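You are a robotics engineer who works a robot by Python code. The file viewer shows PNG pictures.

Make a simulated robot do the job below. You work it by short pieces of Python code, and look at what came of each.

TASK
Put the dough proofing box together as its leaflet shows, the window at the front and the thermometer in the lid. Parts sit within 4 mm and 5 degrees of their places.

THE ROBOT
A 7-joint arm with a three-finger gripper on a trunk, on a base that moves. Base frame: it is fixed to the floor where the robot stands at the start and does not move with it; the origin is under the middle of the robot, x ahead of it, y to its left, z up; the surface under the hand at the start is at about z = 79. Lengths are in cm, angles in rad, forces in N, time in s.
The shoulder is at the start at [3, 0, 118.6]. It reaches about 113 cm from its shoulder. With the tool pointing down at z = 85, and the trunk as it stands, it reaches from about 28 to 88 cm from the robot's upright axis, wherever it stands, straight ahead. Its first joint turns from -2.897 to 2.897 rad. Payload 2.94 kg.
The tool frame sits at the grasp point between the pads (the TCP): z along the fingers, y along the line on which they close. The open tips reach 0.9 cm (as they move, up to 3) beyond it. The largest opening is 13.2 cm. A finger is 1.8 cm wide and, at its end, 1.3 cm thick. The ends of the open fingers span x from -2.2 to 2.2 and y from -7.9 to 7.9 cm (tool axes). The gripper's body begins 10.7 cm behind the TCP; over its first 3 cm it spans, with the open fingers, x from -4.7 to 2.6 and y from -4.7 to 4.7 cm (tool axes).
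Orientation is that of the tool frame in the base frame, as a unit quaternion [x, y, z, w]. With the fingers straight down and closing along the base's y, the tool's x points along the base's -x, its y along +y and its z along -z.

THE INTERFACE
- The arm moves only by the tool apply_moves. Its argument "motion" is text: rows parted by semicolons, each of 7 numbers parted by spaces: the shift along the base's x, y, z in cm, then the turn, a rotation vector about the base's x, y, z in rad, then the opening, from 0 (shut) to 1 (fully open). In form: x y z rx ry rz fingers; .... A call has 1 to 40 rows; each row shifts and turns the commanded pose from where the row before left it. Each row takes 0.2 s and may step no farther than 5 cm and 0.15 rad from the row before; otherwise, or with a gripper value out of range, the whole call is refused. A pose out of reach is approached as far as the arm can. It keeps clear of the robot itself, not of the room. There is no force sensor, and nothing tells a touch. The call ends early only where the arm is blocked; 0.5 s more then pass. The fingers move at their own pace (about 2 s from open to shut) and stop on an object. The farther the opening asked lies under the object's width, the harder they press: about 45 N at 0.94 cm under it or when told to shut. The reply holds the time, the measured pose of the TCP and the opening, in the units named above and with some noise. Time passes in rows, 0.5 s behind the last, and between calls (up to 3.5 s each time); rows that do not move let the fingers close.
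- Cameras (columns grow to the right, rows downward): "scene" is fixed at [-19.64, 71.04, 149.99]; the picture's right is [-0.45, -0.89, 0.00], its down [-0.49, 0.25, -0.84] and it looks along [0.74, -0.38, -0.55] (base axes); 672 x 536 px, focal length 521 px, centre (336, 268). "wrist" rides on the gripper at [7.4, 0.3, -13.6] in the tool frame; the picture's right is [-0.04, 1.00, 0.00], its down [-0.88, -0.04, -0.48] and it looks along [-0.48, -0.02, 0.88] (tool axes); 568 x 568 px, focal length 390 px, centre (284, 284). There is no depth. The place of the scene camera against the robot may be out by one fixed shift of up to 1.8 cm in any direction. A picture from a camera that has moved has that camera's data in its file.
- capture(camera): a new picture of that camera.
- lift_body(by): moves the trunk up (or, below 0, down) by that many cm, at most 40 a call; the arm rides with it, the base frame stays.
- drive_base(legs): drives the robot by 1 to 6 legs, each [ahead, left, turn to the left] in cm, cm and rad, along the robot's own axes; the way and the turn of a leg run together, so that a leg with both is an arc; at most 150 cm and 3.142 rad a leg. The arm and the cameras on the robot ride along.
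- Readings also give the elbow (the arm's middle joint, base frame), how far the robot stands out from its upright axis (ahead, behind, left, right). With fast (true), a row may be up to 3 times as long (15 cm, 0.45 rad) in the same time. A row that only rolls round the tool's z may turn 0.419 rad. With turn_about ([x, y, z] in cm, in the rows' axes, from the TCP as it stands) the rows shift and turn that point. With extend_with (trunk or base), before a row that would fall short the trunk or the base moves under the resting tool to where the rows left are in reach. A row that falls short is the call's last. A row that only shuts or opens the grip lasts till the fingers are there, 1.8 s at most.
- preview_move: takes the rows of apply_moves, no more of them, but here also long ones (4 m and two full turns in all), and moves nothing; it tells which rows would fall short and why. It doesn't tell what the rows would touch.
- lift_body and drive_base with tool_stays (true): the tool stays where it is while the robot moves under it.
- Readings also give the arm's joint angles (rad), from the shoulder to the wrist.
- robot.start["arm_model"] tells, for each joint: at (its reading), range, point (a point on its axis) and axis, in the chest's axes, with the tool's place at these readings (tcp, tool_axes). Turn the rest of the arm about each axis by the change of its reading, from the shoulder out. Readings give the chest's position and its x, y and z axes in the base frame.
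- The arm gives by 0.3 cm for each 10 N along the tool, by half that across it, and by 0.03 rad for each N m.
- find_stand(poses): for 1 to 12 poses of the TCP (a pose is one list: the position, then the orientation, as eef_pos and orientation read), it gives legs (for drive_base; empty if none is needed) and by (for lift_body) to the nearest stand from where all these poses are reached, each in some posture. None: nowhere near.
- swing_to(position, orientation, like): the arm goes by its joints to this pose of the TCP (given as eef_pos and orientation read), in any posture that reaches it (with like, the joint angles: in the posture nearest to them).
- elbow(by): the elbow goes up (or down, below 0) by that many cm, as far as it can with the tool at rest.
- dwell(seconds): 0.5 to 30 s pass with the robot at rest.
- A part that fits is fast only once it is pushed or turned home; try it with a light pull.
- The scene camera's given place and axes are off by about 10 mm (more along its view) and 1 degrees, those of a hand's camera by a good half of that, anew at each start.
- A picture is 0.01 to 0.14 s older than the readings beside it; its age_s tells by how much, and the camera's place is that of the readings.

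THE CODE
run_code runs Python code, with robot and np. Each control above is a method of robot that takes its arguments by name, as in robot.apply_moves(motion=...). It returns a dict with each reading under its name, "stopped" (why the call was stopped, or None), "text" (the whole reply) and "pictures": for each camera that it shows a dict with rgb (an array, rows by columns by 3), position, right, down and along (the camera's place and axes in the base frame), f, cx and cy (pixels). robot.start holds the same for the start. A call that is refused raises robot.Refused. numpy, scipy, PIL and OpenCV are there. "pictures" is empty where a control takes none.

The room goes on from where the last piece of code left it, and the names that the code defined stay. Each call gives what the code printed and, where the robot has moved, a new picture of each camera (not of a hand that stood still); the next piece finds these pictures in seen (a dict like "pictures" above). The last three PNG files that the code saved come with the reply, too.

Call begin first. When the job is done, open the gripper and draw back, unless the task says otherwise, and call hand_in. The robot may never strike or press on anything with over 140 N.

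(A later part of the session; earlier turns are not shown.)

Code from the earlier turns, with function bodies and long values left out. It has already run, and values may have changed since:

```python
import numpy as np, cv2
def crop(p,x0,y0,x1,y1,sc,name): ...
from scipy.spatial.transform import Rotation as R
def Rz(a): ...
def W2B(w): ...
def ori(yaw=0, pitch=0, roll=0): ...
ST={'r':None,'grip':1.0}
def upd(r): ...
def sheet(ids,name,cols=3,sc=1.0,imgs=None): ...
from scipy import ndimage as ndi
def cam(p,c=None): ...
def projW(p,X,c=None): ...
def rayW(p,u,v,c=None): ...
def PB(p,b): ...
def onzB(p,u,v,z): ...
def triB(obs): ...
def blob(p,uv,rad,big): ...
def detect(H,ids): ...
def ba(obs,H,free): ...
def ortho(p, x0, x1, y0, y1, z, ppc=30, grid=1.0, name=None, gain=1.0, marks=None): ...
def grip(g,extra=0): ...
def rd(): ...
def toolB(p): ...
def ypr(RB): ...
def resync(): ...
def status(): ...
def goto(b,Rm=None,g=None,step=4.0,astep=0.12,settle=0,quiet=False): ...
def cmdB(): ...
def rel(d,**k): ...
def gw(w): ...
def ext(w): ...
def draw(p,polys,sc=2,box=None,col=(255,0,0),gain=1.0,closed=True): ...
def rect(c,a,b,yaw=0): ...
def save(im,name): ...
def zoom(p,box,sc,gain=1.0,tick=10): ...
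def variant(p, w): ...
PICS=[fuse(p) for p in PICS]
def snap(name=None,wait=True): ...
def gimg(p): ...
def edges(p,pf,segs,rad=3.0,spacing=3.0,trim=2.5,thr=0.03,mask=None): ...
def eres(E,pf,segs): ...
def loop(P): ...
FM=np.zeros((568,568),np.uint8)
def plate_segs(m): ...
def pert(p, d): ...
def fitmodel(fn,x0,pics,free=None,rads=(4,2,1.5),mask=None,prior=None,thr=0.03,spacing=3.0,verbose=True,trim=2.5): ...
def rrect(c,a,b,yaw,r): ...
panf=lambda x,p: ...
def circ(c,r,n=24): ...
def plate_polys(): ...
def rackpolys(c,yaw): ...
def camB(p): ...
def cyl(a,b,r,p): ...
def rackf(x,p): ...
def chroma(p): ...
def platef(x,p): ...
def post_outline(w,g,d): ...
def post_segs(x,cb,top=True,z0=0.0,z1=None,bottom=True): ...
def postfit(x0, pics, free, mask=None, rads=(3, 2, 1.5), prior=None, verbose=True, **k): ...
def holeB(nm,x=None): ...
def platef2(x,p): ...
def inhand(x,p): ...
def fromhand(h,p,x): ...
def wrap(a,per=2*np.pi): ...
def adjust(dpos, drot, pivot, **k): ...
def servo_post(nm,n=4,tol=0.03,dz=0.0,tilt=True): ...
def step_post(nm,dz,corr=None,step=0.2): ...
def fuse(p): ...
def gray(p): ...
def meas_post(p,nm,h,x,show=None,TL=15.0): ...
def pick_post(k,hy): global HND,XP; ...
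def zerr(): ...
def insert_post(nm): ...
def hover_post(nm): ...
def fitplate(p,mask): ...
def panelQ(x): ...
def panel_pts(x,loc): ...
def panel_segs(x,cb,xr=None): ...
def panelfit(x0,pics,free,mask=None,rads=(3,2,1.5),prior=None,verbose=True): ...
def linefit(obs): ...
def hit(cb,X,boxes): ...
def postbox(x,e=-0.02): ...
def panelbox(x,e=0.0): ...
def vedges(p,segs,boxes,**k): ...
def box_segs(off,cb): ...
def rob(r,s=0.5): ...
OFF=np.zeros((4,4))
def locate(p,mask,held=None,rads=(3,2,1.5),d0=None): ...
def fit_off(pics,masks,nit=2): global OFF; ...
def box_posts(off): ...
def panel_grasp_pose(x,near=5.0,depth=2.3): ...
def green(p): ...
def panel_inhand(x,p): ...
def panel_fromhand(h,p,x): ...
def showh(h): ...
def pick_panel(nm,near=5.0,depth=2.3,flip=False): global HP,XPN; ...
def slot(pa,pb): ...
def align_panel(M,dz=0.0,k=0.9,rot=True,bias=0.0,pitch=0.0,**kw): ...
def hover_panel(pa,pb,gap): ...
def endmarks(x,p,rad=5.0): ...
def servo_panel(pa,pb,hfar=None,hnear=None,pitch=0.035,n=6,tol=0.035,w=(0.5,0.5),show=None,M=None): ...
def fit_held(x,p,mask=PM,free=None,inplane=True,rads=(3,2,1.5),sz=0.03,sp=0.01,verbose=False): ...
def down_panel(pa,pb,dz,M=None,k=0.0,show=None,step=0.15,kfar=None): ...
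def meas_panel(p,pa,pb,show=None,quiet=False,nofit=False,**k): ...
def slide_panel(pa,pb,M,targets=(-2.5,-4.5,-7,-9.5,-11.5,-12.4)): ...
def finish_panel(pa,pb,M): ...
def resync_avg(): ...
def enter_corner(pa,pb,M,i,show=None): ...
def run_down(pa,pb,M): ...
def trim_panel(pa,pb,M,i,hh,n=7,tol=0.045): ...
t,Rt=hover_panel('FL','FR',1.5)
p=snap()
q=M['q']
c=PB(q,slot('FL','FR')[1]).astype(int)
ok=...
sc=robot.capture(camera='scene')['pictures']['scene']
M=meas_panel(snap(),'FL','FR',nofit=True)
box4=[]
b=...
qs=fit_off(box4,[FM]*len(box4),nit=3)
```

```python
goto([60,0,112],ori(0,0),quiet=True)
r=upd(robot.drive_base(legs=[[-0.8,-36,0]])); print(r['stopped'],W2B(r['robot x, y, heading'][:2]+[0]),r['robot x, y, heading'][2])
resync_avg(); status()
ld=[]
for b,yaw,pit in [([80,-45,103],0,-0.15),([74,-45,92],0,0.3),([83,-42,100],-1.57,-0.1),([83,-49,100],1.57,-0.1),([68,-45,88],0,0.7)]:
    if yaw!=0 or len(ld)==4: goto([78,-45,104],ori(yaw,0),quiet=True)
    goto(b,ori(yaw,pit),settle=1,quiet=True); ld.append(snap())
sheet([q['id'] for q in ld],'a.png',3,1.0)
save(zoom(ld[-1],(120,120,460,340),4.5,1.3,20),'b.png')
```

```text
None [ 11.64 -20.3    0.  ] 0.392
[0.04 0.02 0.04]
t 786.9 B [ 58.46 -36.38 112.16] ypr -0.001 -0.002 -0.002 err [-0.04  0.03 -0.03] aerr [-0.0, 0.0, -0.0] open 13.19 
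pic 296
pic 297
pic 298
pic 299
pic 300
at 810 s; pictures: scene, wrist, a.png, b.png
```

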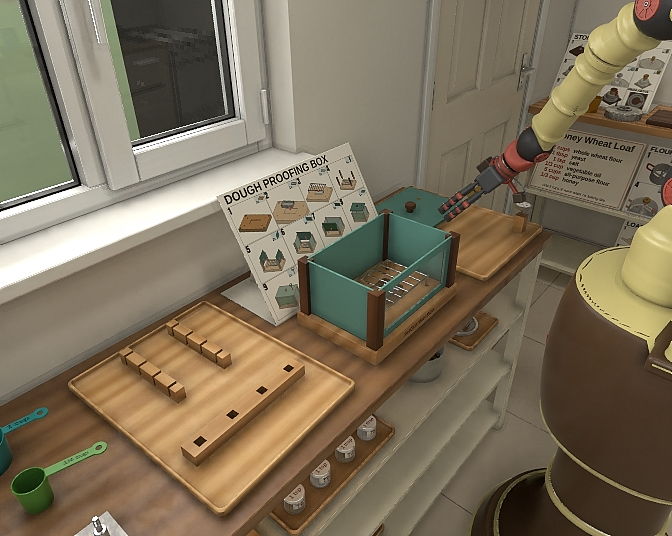

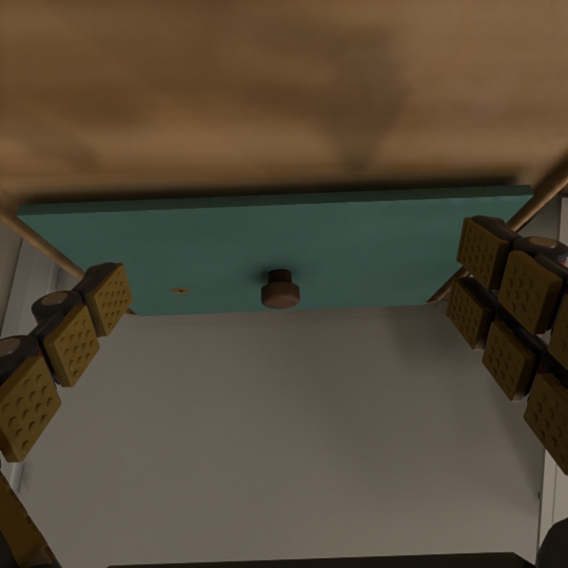

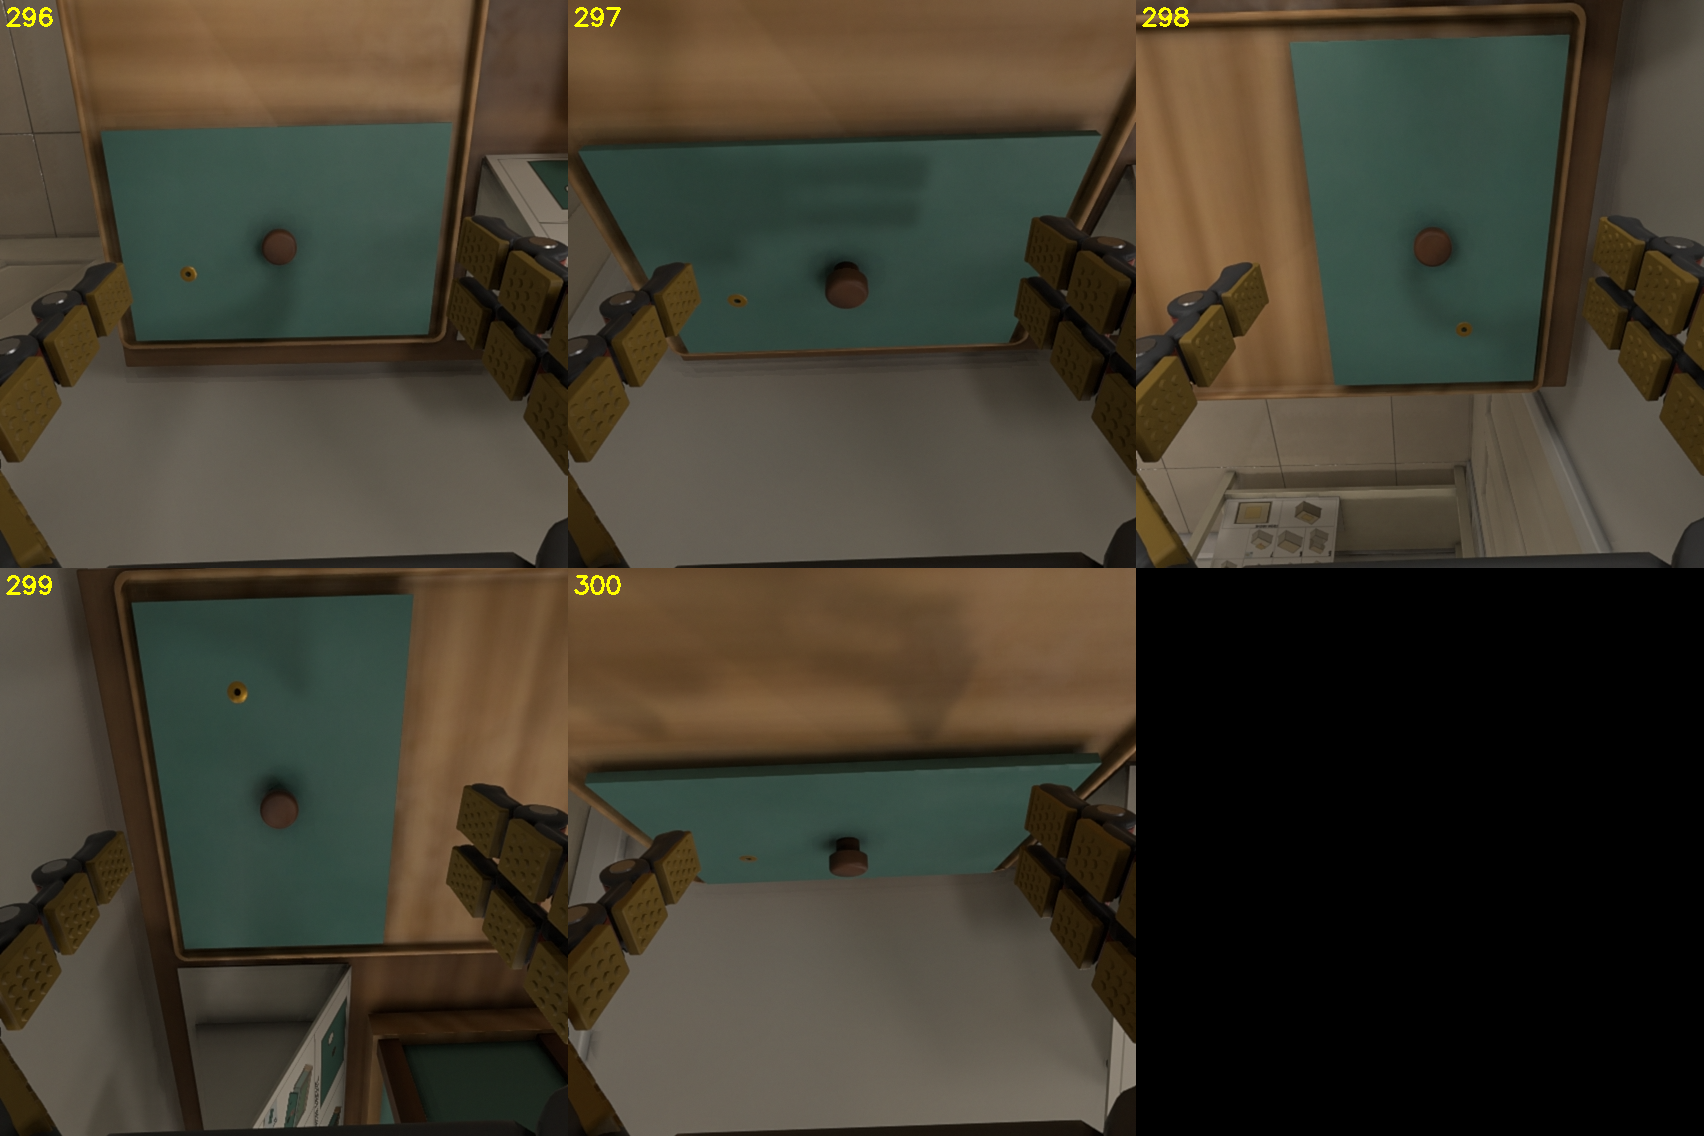

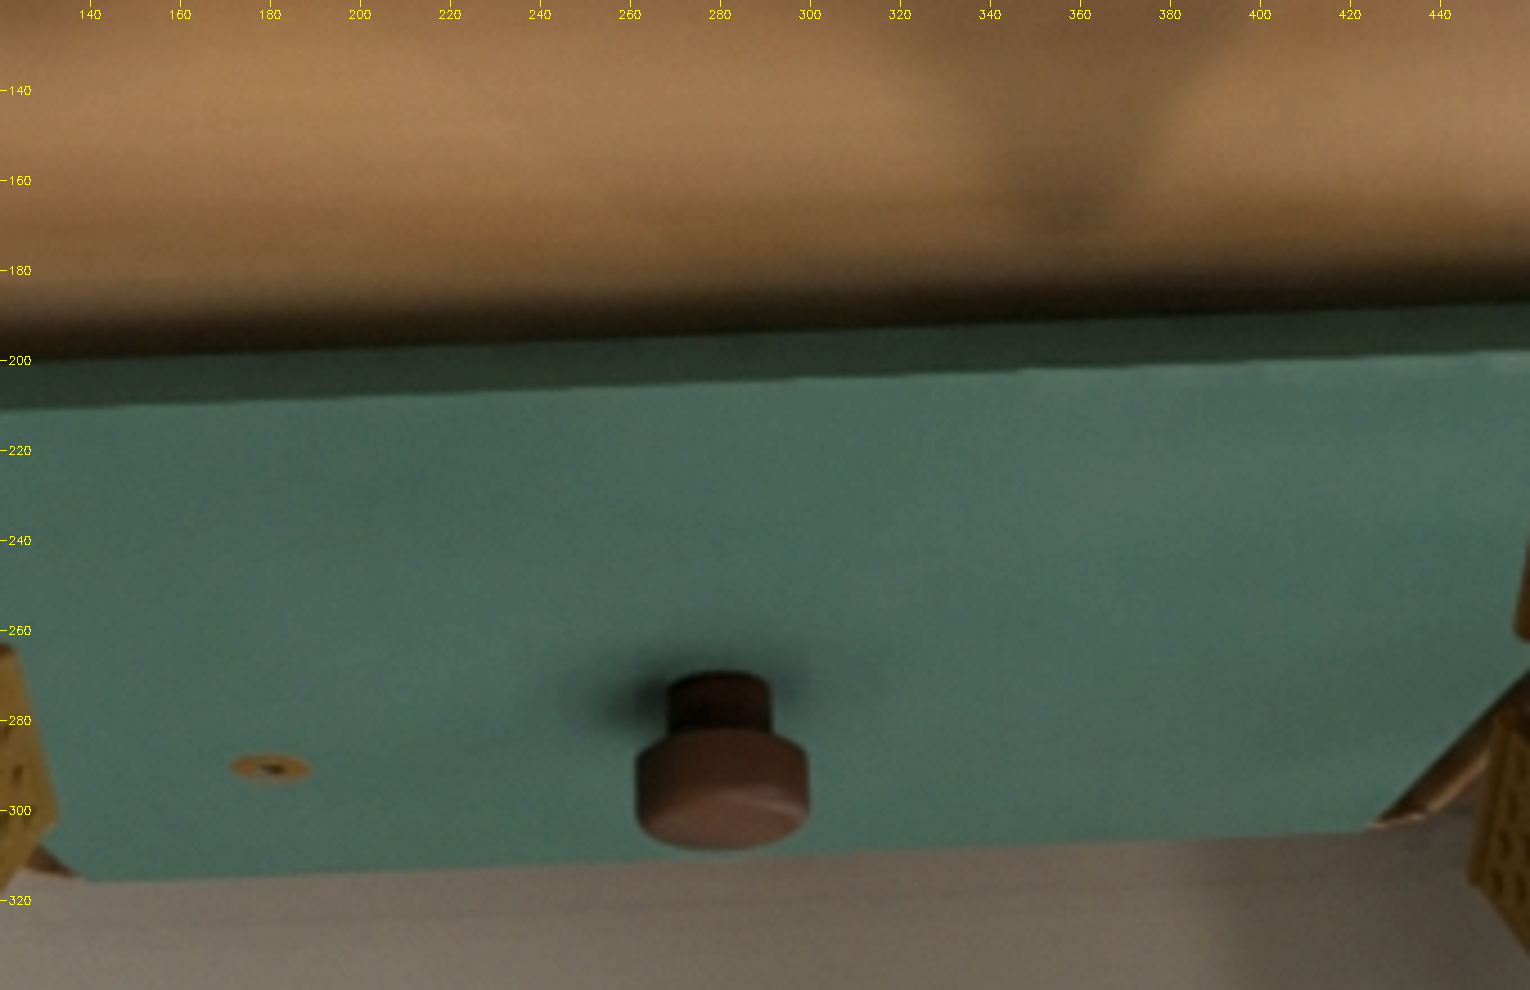

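```python
goto([70,-45,100],ori(0,0),quiet=True)
def lidQ(x): return R.from_rotvec([x[4],x[5],0])*Rz(x[3])
def lid_pts(x,loc): return np.array(x[:3])+lidQ(x).apply(loc)
def lidf(x,p): return loop(lid_pts(x,[[x[6]/2,x[7]/2,0],[-x[6]/2,x[7]/2,0],[-x[6]/2,-x[7]/2,0],[x[6]/2,-x[7]/2,0]]))
LID=fitmodel(lidf,[83.7,-45.35,81.0,-0.013,0,0,20.2,30.2],[green(q) for q in ld[:4]],free=[0,1,2,3,6,7],mask=FM,rads=(4,2,2))
def holepx(p,c,rad=14):
    uv=PB(p,c); u,v=uv.astype(int); a=p['rgb'][v-rad:v+rad+1,u-rad:u+rad+1].astype(float); m=np.clip((a[...,0]-a[...,1])/(a[...,0]+a[...,1])+0.05,0,None)>0.03
    m=ndi.binary_fill_holes(m); ys,xs=np.nonzero(m); return xs.mean()+u-rad+.5,ys.mean()+v-rad+.5
obs=[(q,*holepx(q,[86.7,-54.45,81.0])) for q in ld[:4]]; hx,e=triB(obs); print('hole',hx,e,lidQ(LID).inv().apply(hx-LID[:3]))
q=ld[-1]; c=LID[:3]
pol=[circ(c+[0,0,z_],r_) for z_,r_ in ((0,0.9),(1.4,1.45),(2.4,1.45))]+[lid_pts(LID,[[-LID[6]/2,-15,-0.6],[-LID[6]/2,15,-0.6]]),lid_pts(LID,[[-LID[6]/2,-15,0],[-LID[6]/2,15,0]])]
save(draw(q,pol,8,(200,180,360,320),gain=1.5),'a.png')
ortho(ld[3],84,90,-58,-51,LID[2],120,name='b.png',gain=1.5,grid=0.5)
```

```text
fit [83.899, -36.849, 81.044, -0.01, 0.0, 0.0, 20.486, 12.832] n 564 med 0.26
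hole [ 86.6  -54.74  81.21] [[-0.4, 0.0], [0.2, 0.5], [-0.6, -0.8], [-0.3, -0.4]] [  2.88 -17.86   0.17]
at 812 s; pictures: scene, wrist, a.png, b.png
```

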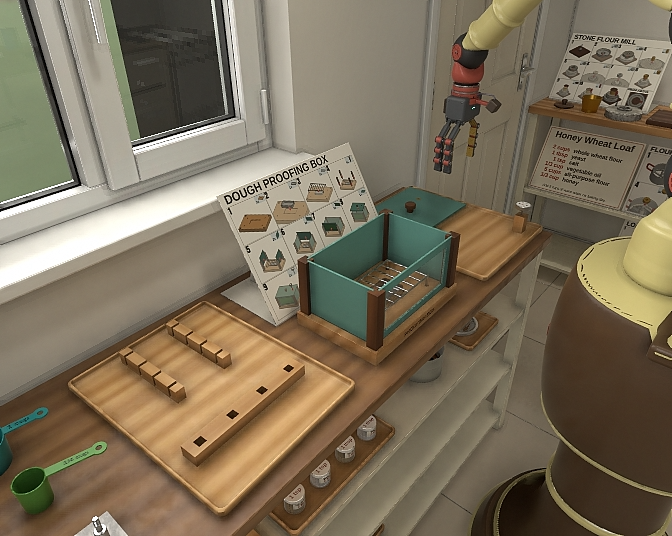

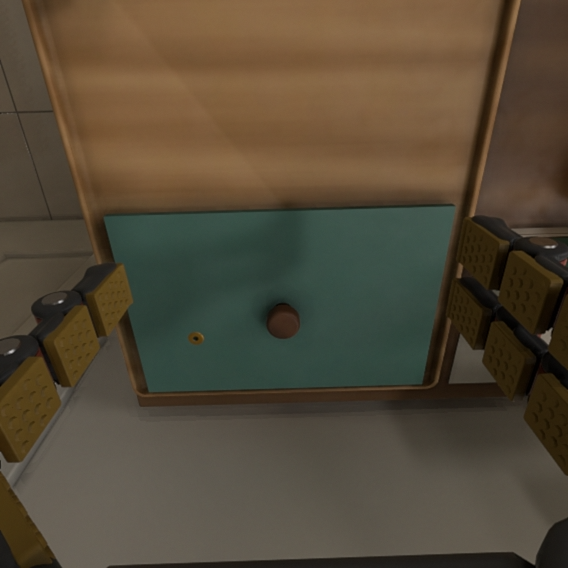

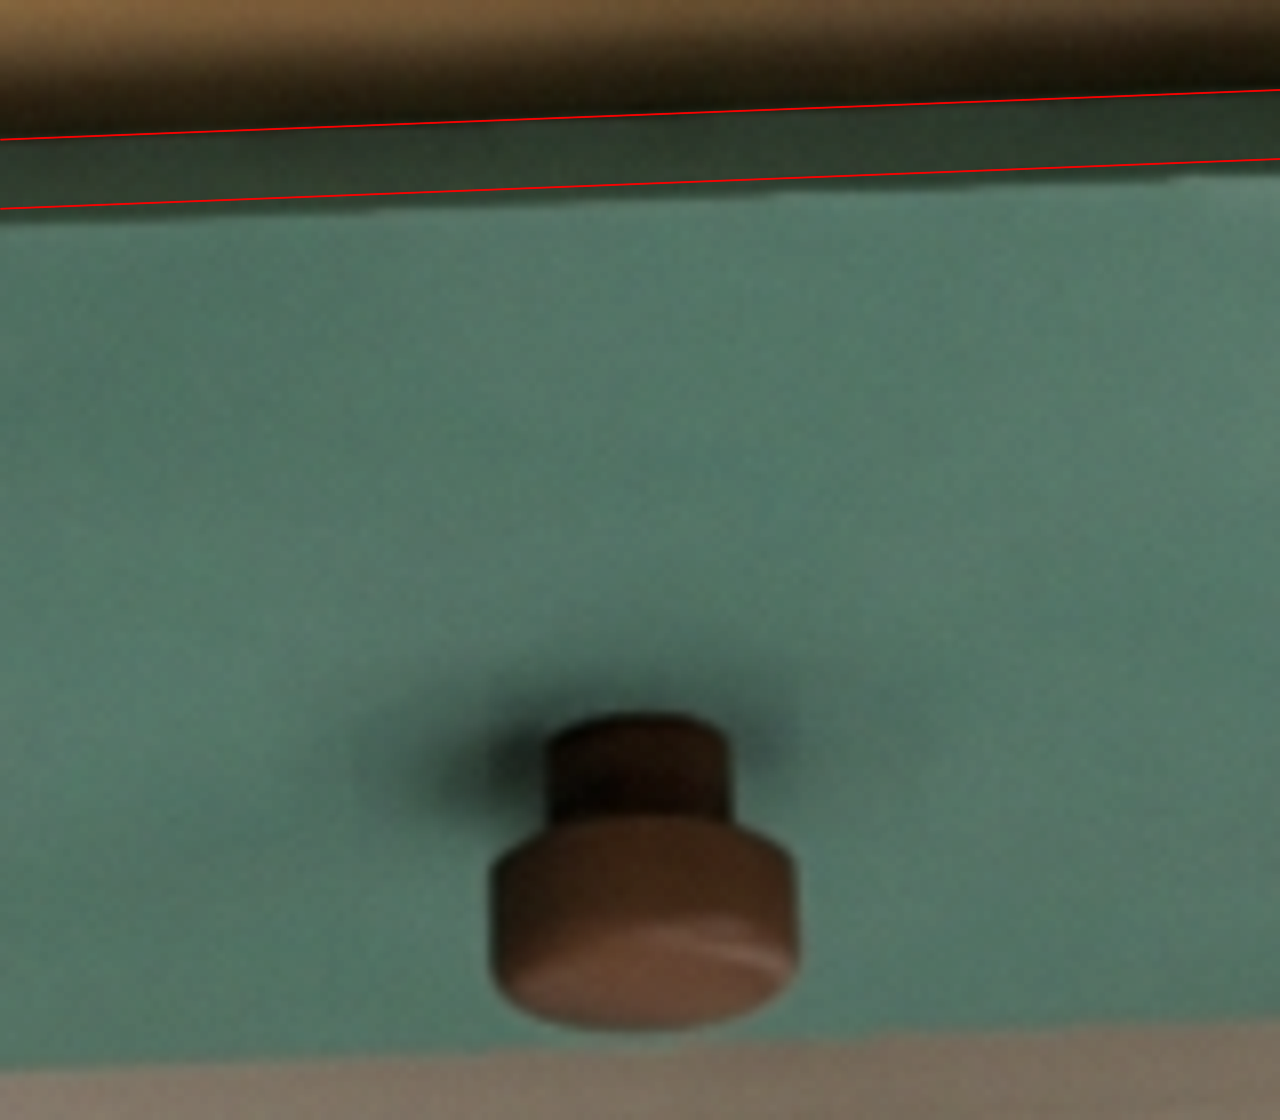

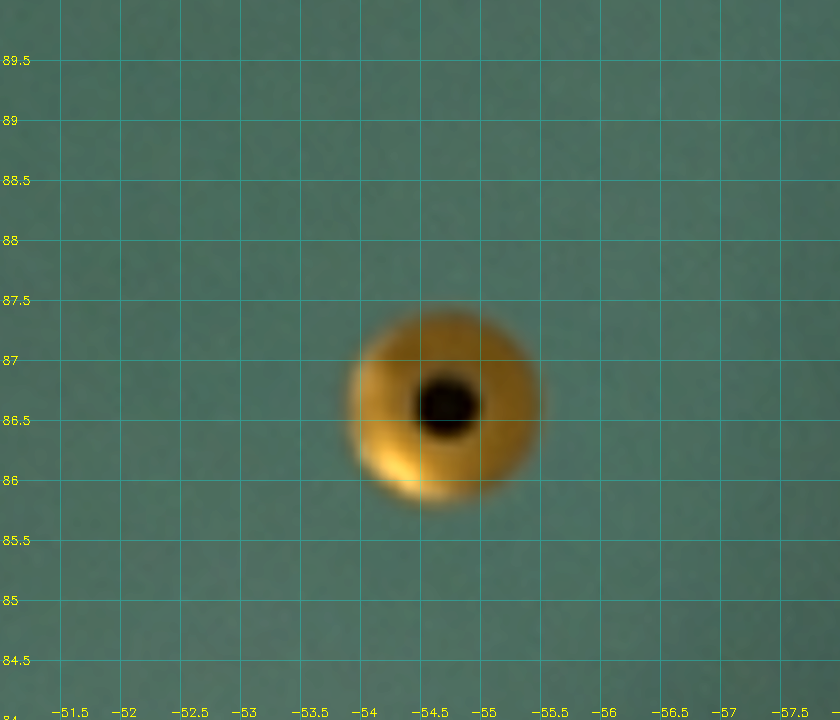

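```python
status()
print(LID, [p['id'] if isinstance(p,dict) and 'id' in p else p for p in ld] if not isinstance(ld[0],dict) else [list(ld[0].keys())])
```

```text
t 812.0 B [ 70.15 -45.04 100.33] ypr -0.004 0.002 0.002 err [ 0.15 -0.04  0.33] aerr [0.002, -0.002, -0.004] open 13.19 
[ 83.9  -36.85  81.04  -0.01   0.     0.    20.49  12.83] [['position', 'right', 'down', 'along', 'f', 'cx', 'cy', 'age_s', 'rgb', 'tcp', 'quat', 'id', 'open', 'q', 'cp', 'cR', 'raw', 'g']]
at 812 s; pictures: none, as the robot has not moved
```

```python
LID=fitmodel(lidf,[83.75,-45.65,81.15,-0.012,0,0,20.4,30.4],ld,free=[0,1,2,3,6,7],rads=(5,3,2),mask=FM,prior=[1,1,.5,.1,.1,.1,.5,.5])
ims=[draw(p,[lid_pts(LID,[[LID[6]/2,LID[7]/2,0],[-LID[6]/2,LID[7]/2,0],[-LID[6]/2,-LID[7]/2,0],[LID[6]/2,-LID[7]/2,0]])],sc=1) for p in ld]
sheet([p['id'] for p in ld],'a.png',3,1,ims)
for p in ld: print(p['id'],toolB(p)[0].round(2),camB(p).round(2))
```

```text
fit [83.73, -45.71, 81.204, -0.011, 0.0, 0.0, 20.407, 30.369] n 1751 med 0.39
296 [ 80.05 -44.94 102.99] [ 74.83 -45.07 117.41]
297 [ 74.03 -45.    92.03] [ 63.09 -45.19 102.76]
298 [ 82.98 -41.98  99.99] [ 82.82 -36.05 114.13]
299 [ 83.06 -49.01 100.1 ] [ 83.21 -54.96 114.23]
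300 [ 68.23 -44.95  88.26] [ 53.98 -45.09  93.91]
at 812 s; pictures: a.png
```

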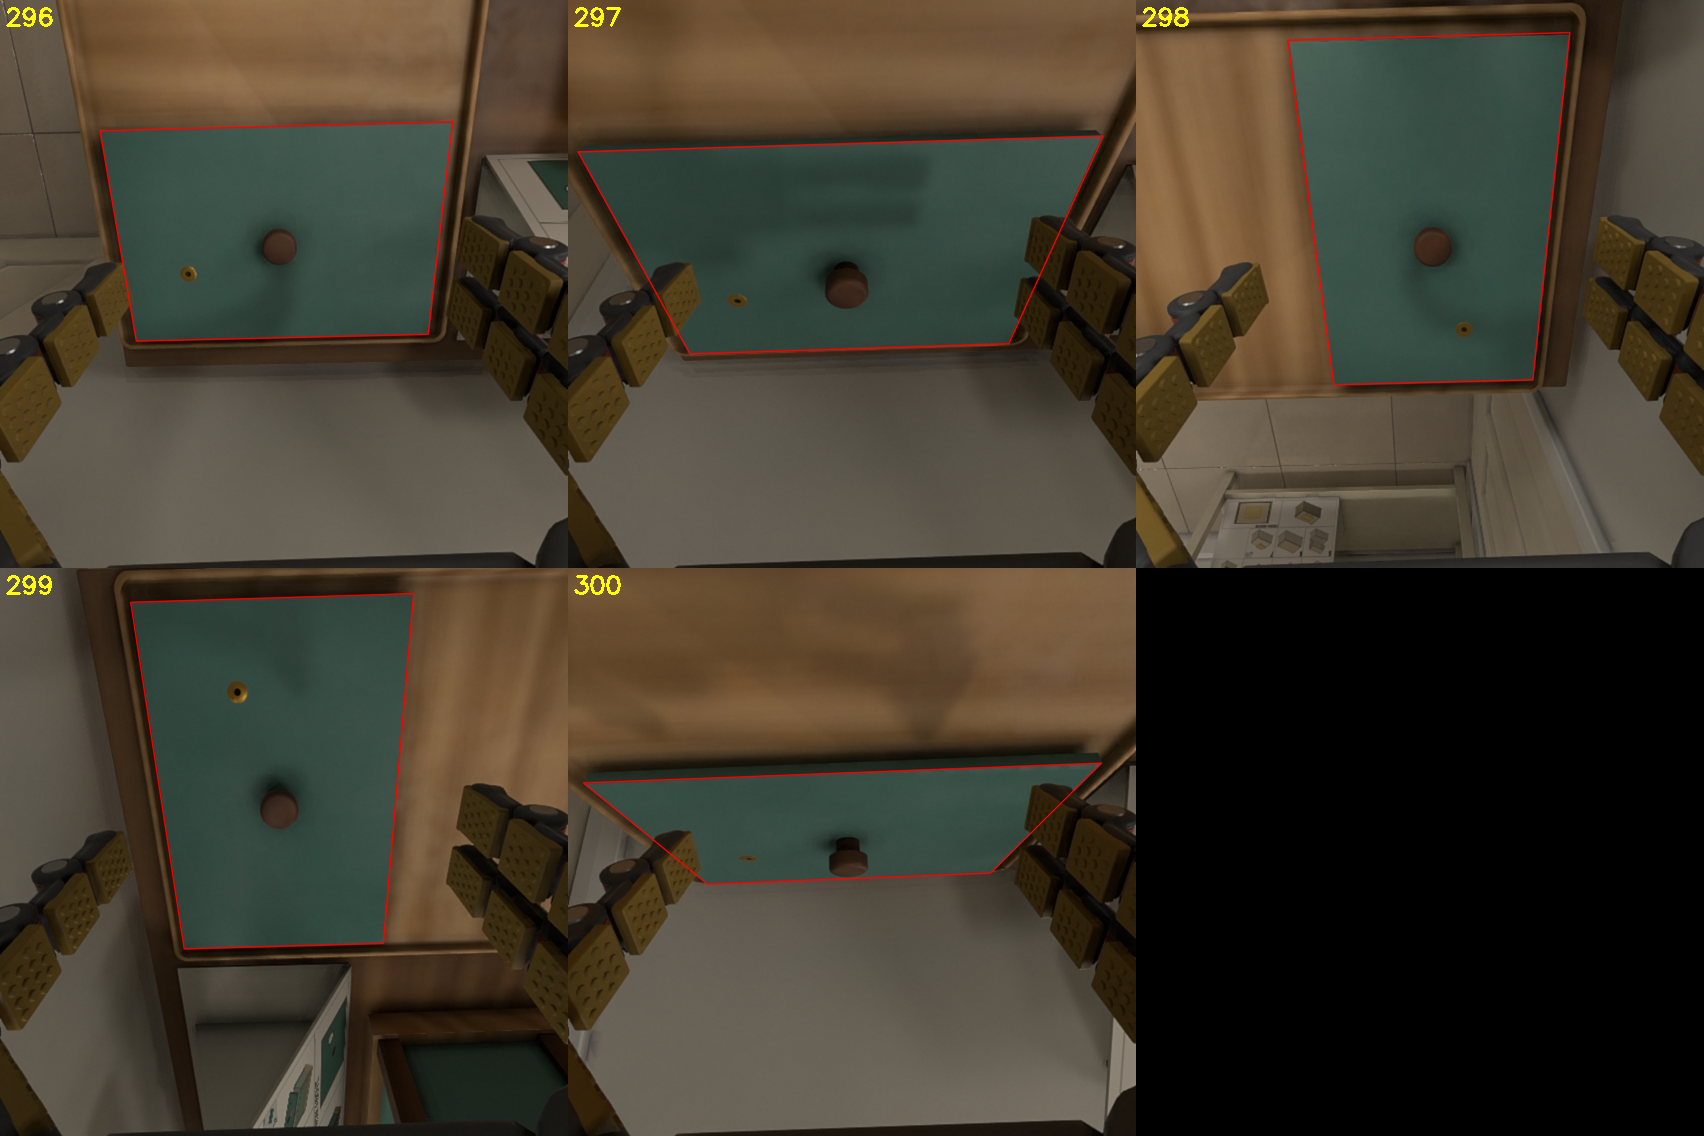

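```python
K=LID[:3].copy()
def kn(K): return [circ(K,0.9),circ(K+[0,0,1.3],1.45),circ(K+[0,0,2.3],1.45),circ(K+[0,0,2.5],1.25)]
ims=[]
for p in ld:
    u,v=PB(p,K+[0,0,1.2]).astype(int)
    ims.append(draw(p,kn(K),sc=6,box=(u-40,v-40,u+40,v+40),gain=2))
p=ld[4];u,v=PB(p,K+[0,0,1.2]).astype(int); ims.append(draw(p,[],sc=6,box=(u-40,v-40,u+40,v+40),gain=2))
sheet([296,297,298,299,300,300],'a.png',3,1,ims)
```

```text
at 812 s; pictures: a.png
```

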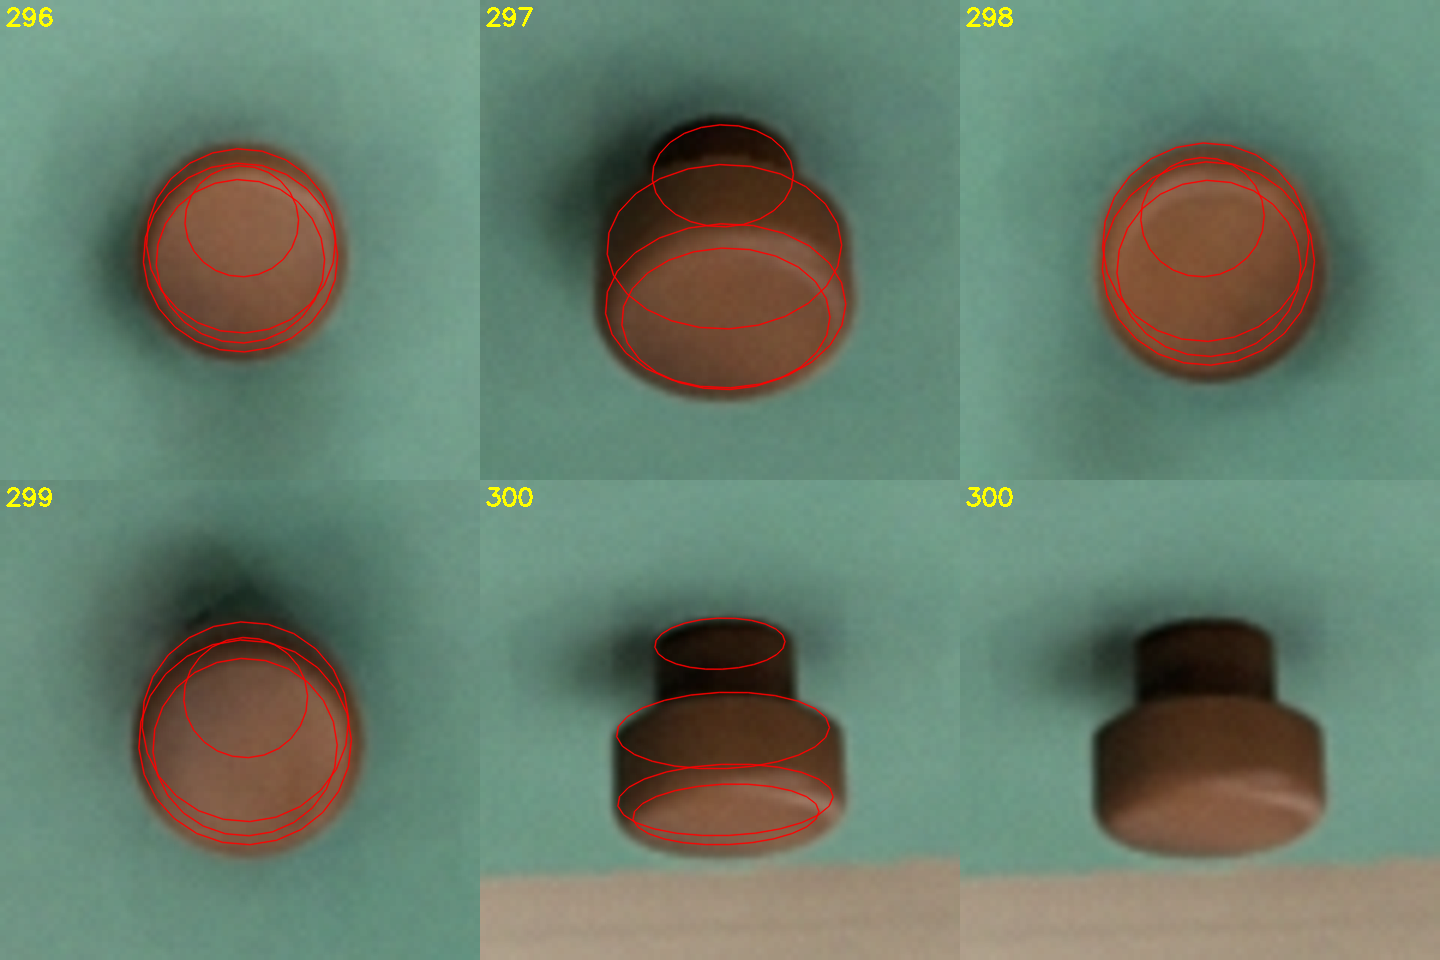

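```python
K=np.array([83.73,-45.68,81.2])
def kn(K): return [circ(K,0.97),circ(K+[0,0,1.35],1.57),circ(K+[0,0,2.45],1.57),circ(K+[0,0,2.65],1.35)]
goto([K[0],K[1],92],ori(-0.011,0),g=gw(6.0),settle=2)
p1=snap()
goto([K[0],K[1],87.5],step=2,settle=2)
p2=snap()
sheet([p1['id'],p2['id']],'a.png',2,1,[draw(p,kn(K),sc=1.5,gain=1.5) for p in (p1,p2)])
```

```text
t 813.7 B [ 83.9  -45.79  92.03] ypr -0.016 -0.002 0.002 err [ 0.17 -0.11  0.03] aerr [0.002, 0.002, -0.005] open 6.01 
pic 301
t 815.3 B [ 83.91 -45.59  87.7 ] ypr -0.016 -0.002 0.002 err [0.18 0.09 0.2 ] aerr [0.002, 0.002, -0.005] open 6.01 
pic 302
at 816 s; pictures: scene, wrist, a.png
```

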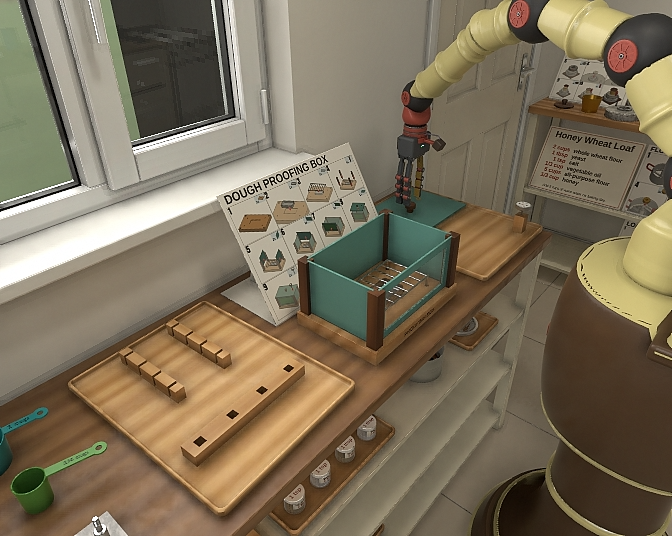

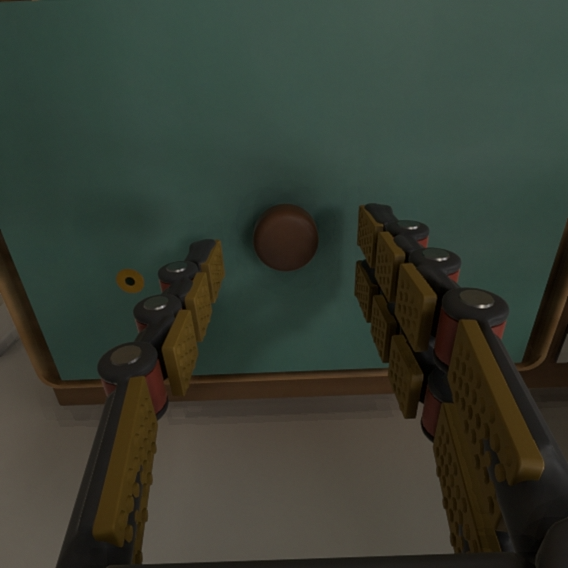

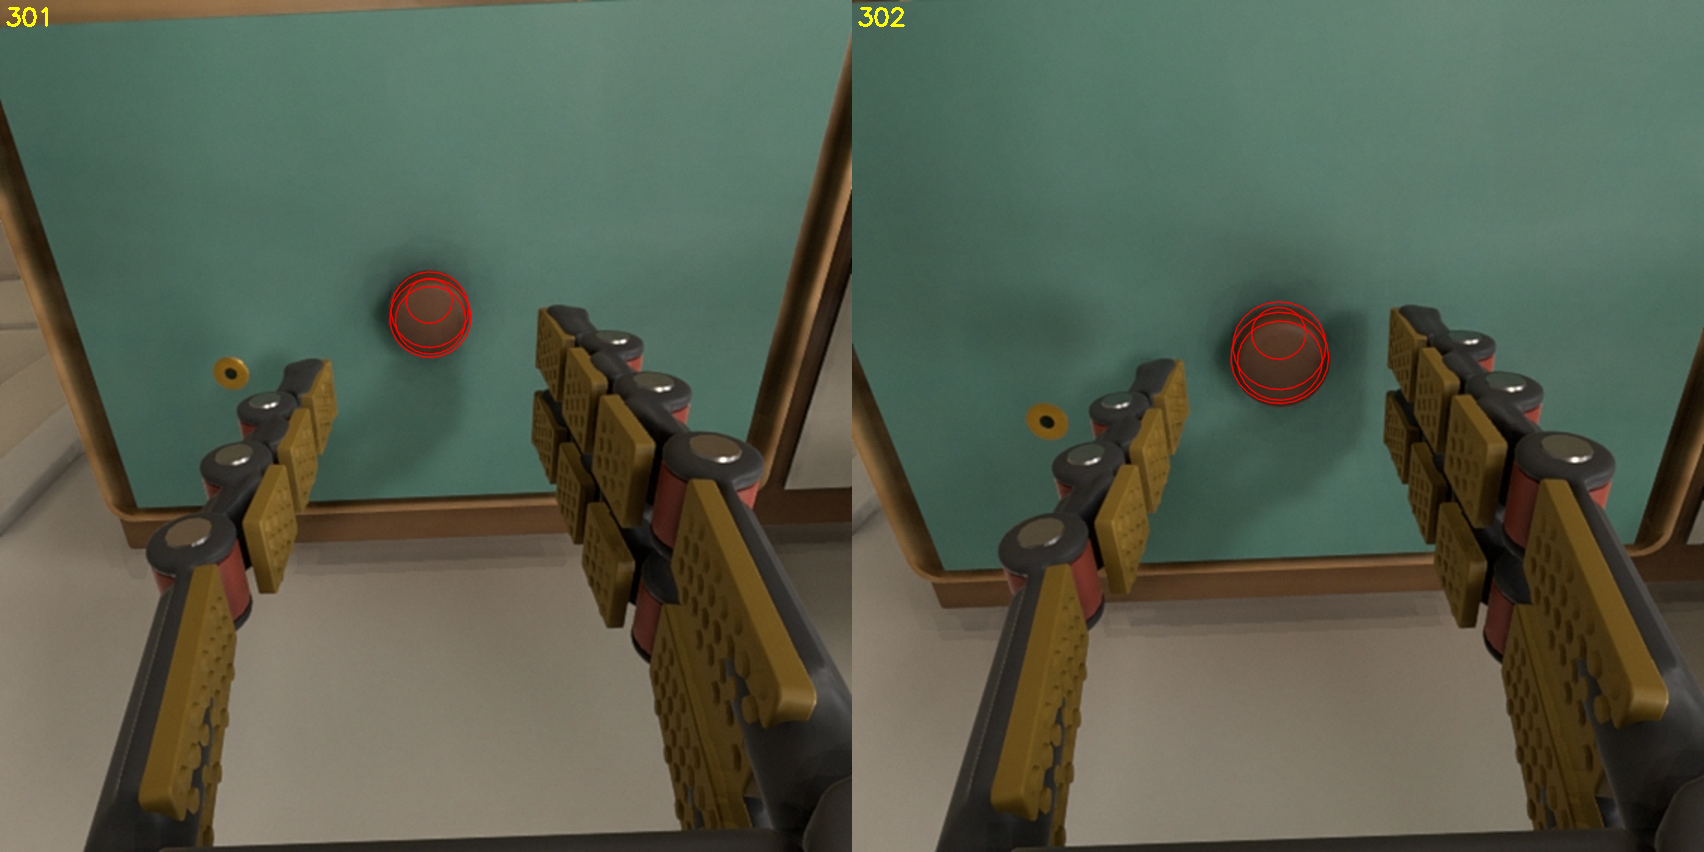

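```python
print(toolB(p1)[0],toolB(p2)[0])
goto([K[0]-0.12,K[1],84.55],step=1.5,settle=2)
grip(gw(4.0))
p1=snap()
grip(gw(2.0),2)
status()
p2=snap()
sheet([p1['id'],p2['id']],'a.png',2,1,[draw(p,kn(K),sc=1.5,gain=1.5) for p in (p1,p2)])
```

```text
[ 83.83 -45.71  92.05] [ 83.94 -45.54  87.68]
t 816.8 B [ 83.84 -45.69  84.7 ] ypr -0.016 -0.002 0.002 err [ 0.23 -0.01  0.15] aerr [0.002, 0.002, -0.005] open 6.01 
opening 4.0
pic 303
opening 3.09
t 819.9 B [ 83.76 -45.65  84.72] ypr -0.014 -0.003 0.005 err [0.15 0.03 0.17] aerr [0.005, 0.003, -0.003] open 3.09 
pic 304
at 820 s; pictures: scene, wrist, a.png
```

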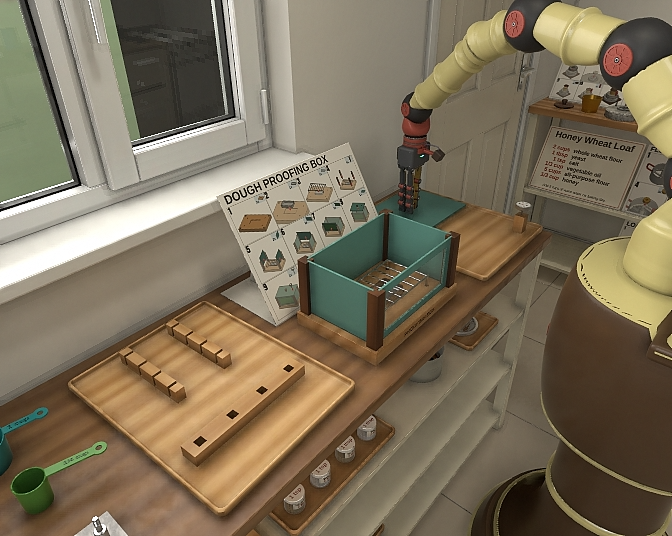

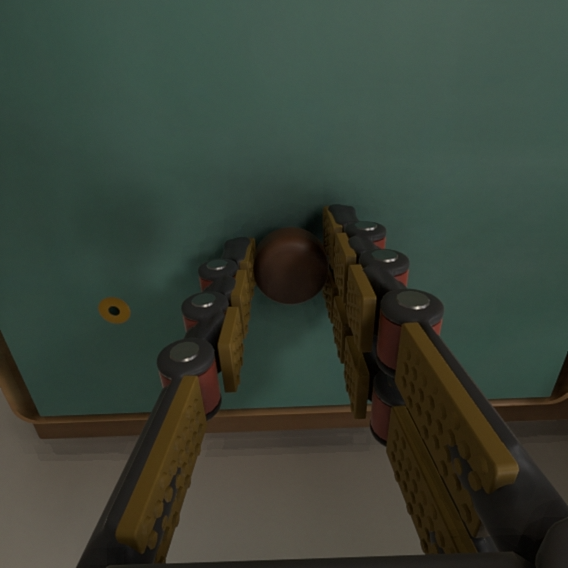

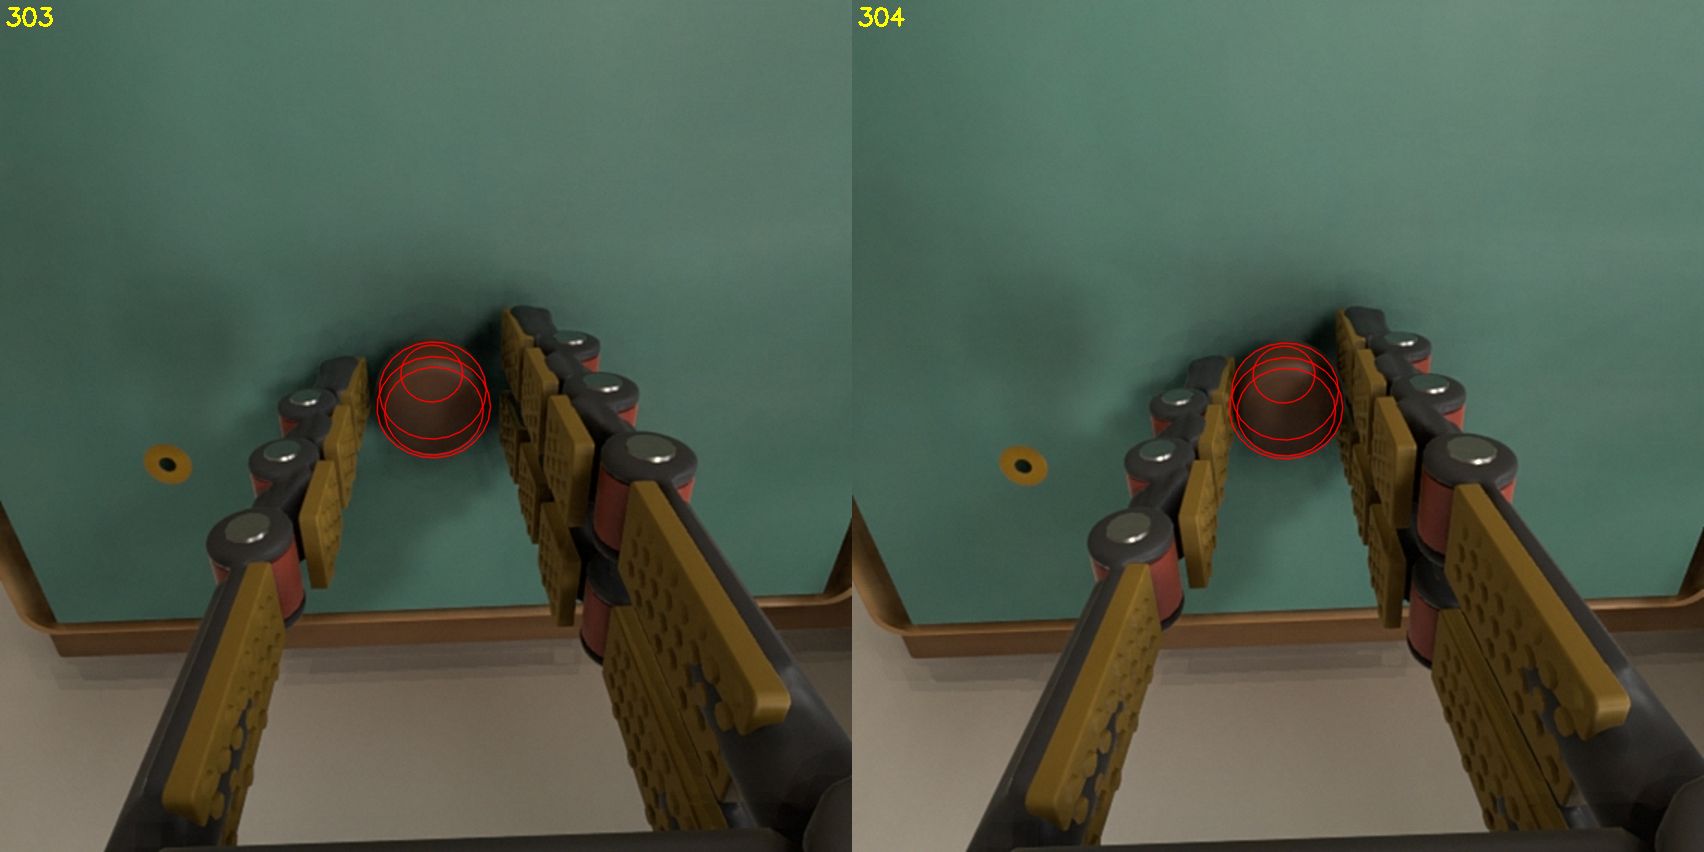

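```python
pg=p2
rel([0,0,1.5],step=0.75,settle=1)
rel([-0.5,0,2.5],step=1.25,settle=2)
p3=snap()
def lidpoly(x): return lid_pts(x,[[x[6]/2,x[7]/2,0],[-x[6]/2,x[7]/2,0],[-x[6]/2,-x[7]/2,0],[x[6]/2,-x[7]/2,0]])
# hole relative to the lid
obs=[(p,)+holepx(p,[86.6,-54.72,81.2]) for p in ld[:4]+[PICS[301] if PICS[301]['id']==301 else None]]
H,res=triB(obs); print(H,res); print('hole in lid',lidQ(LID).inv().apply(H-LID[:3]))
print('hole px before/after',holepx(pg,H,24),holepx(p3,H+[-.5,0,4],24))
d=np.abs(pg['rgb'].astype(int)-p3['rgb'].astype(int)).sum(-1)
sheet([pg['id'],p3['id']],'a.png',2,1,[draw(p,[],sc=1.5,gain=1.5) for p in (pg,p3)])
```

```text
t 821.5 B [ 83.84 -45.67  86.13] ypr -0.014 -0.003 0.005 err [0.23 0.01 0.08] aerr [0.005, 0.003, -0.003] open 3.09 
t 822.8 B [ 83.38 -45.74  88.78] ypr -0.014 -0.003 0.007 err [ 0.27 -0.06  0.23] aerr [0.007, 0.003, -0.003] open 3.09 
pic 305
[ 86.6  -54.74  81.2 ] [[-0.4, -0.1], [0.2, 0.4], [-0.7, -0.8], [-0.2, -0.4], [-0.1, 0.6]]
hole in lid [ 2.97 -8.99 -0.  ]
hole px before/after (np.float64(114.46291012838802), np.float64(310.4914407988588)) (np.float64(114.44184397163122), np.float64(310.4560283687943))
at 823 s; pictures: scene, wrist, a.png
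```

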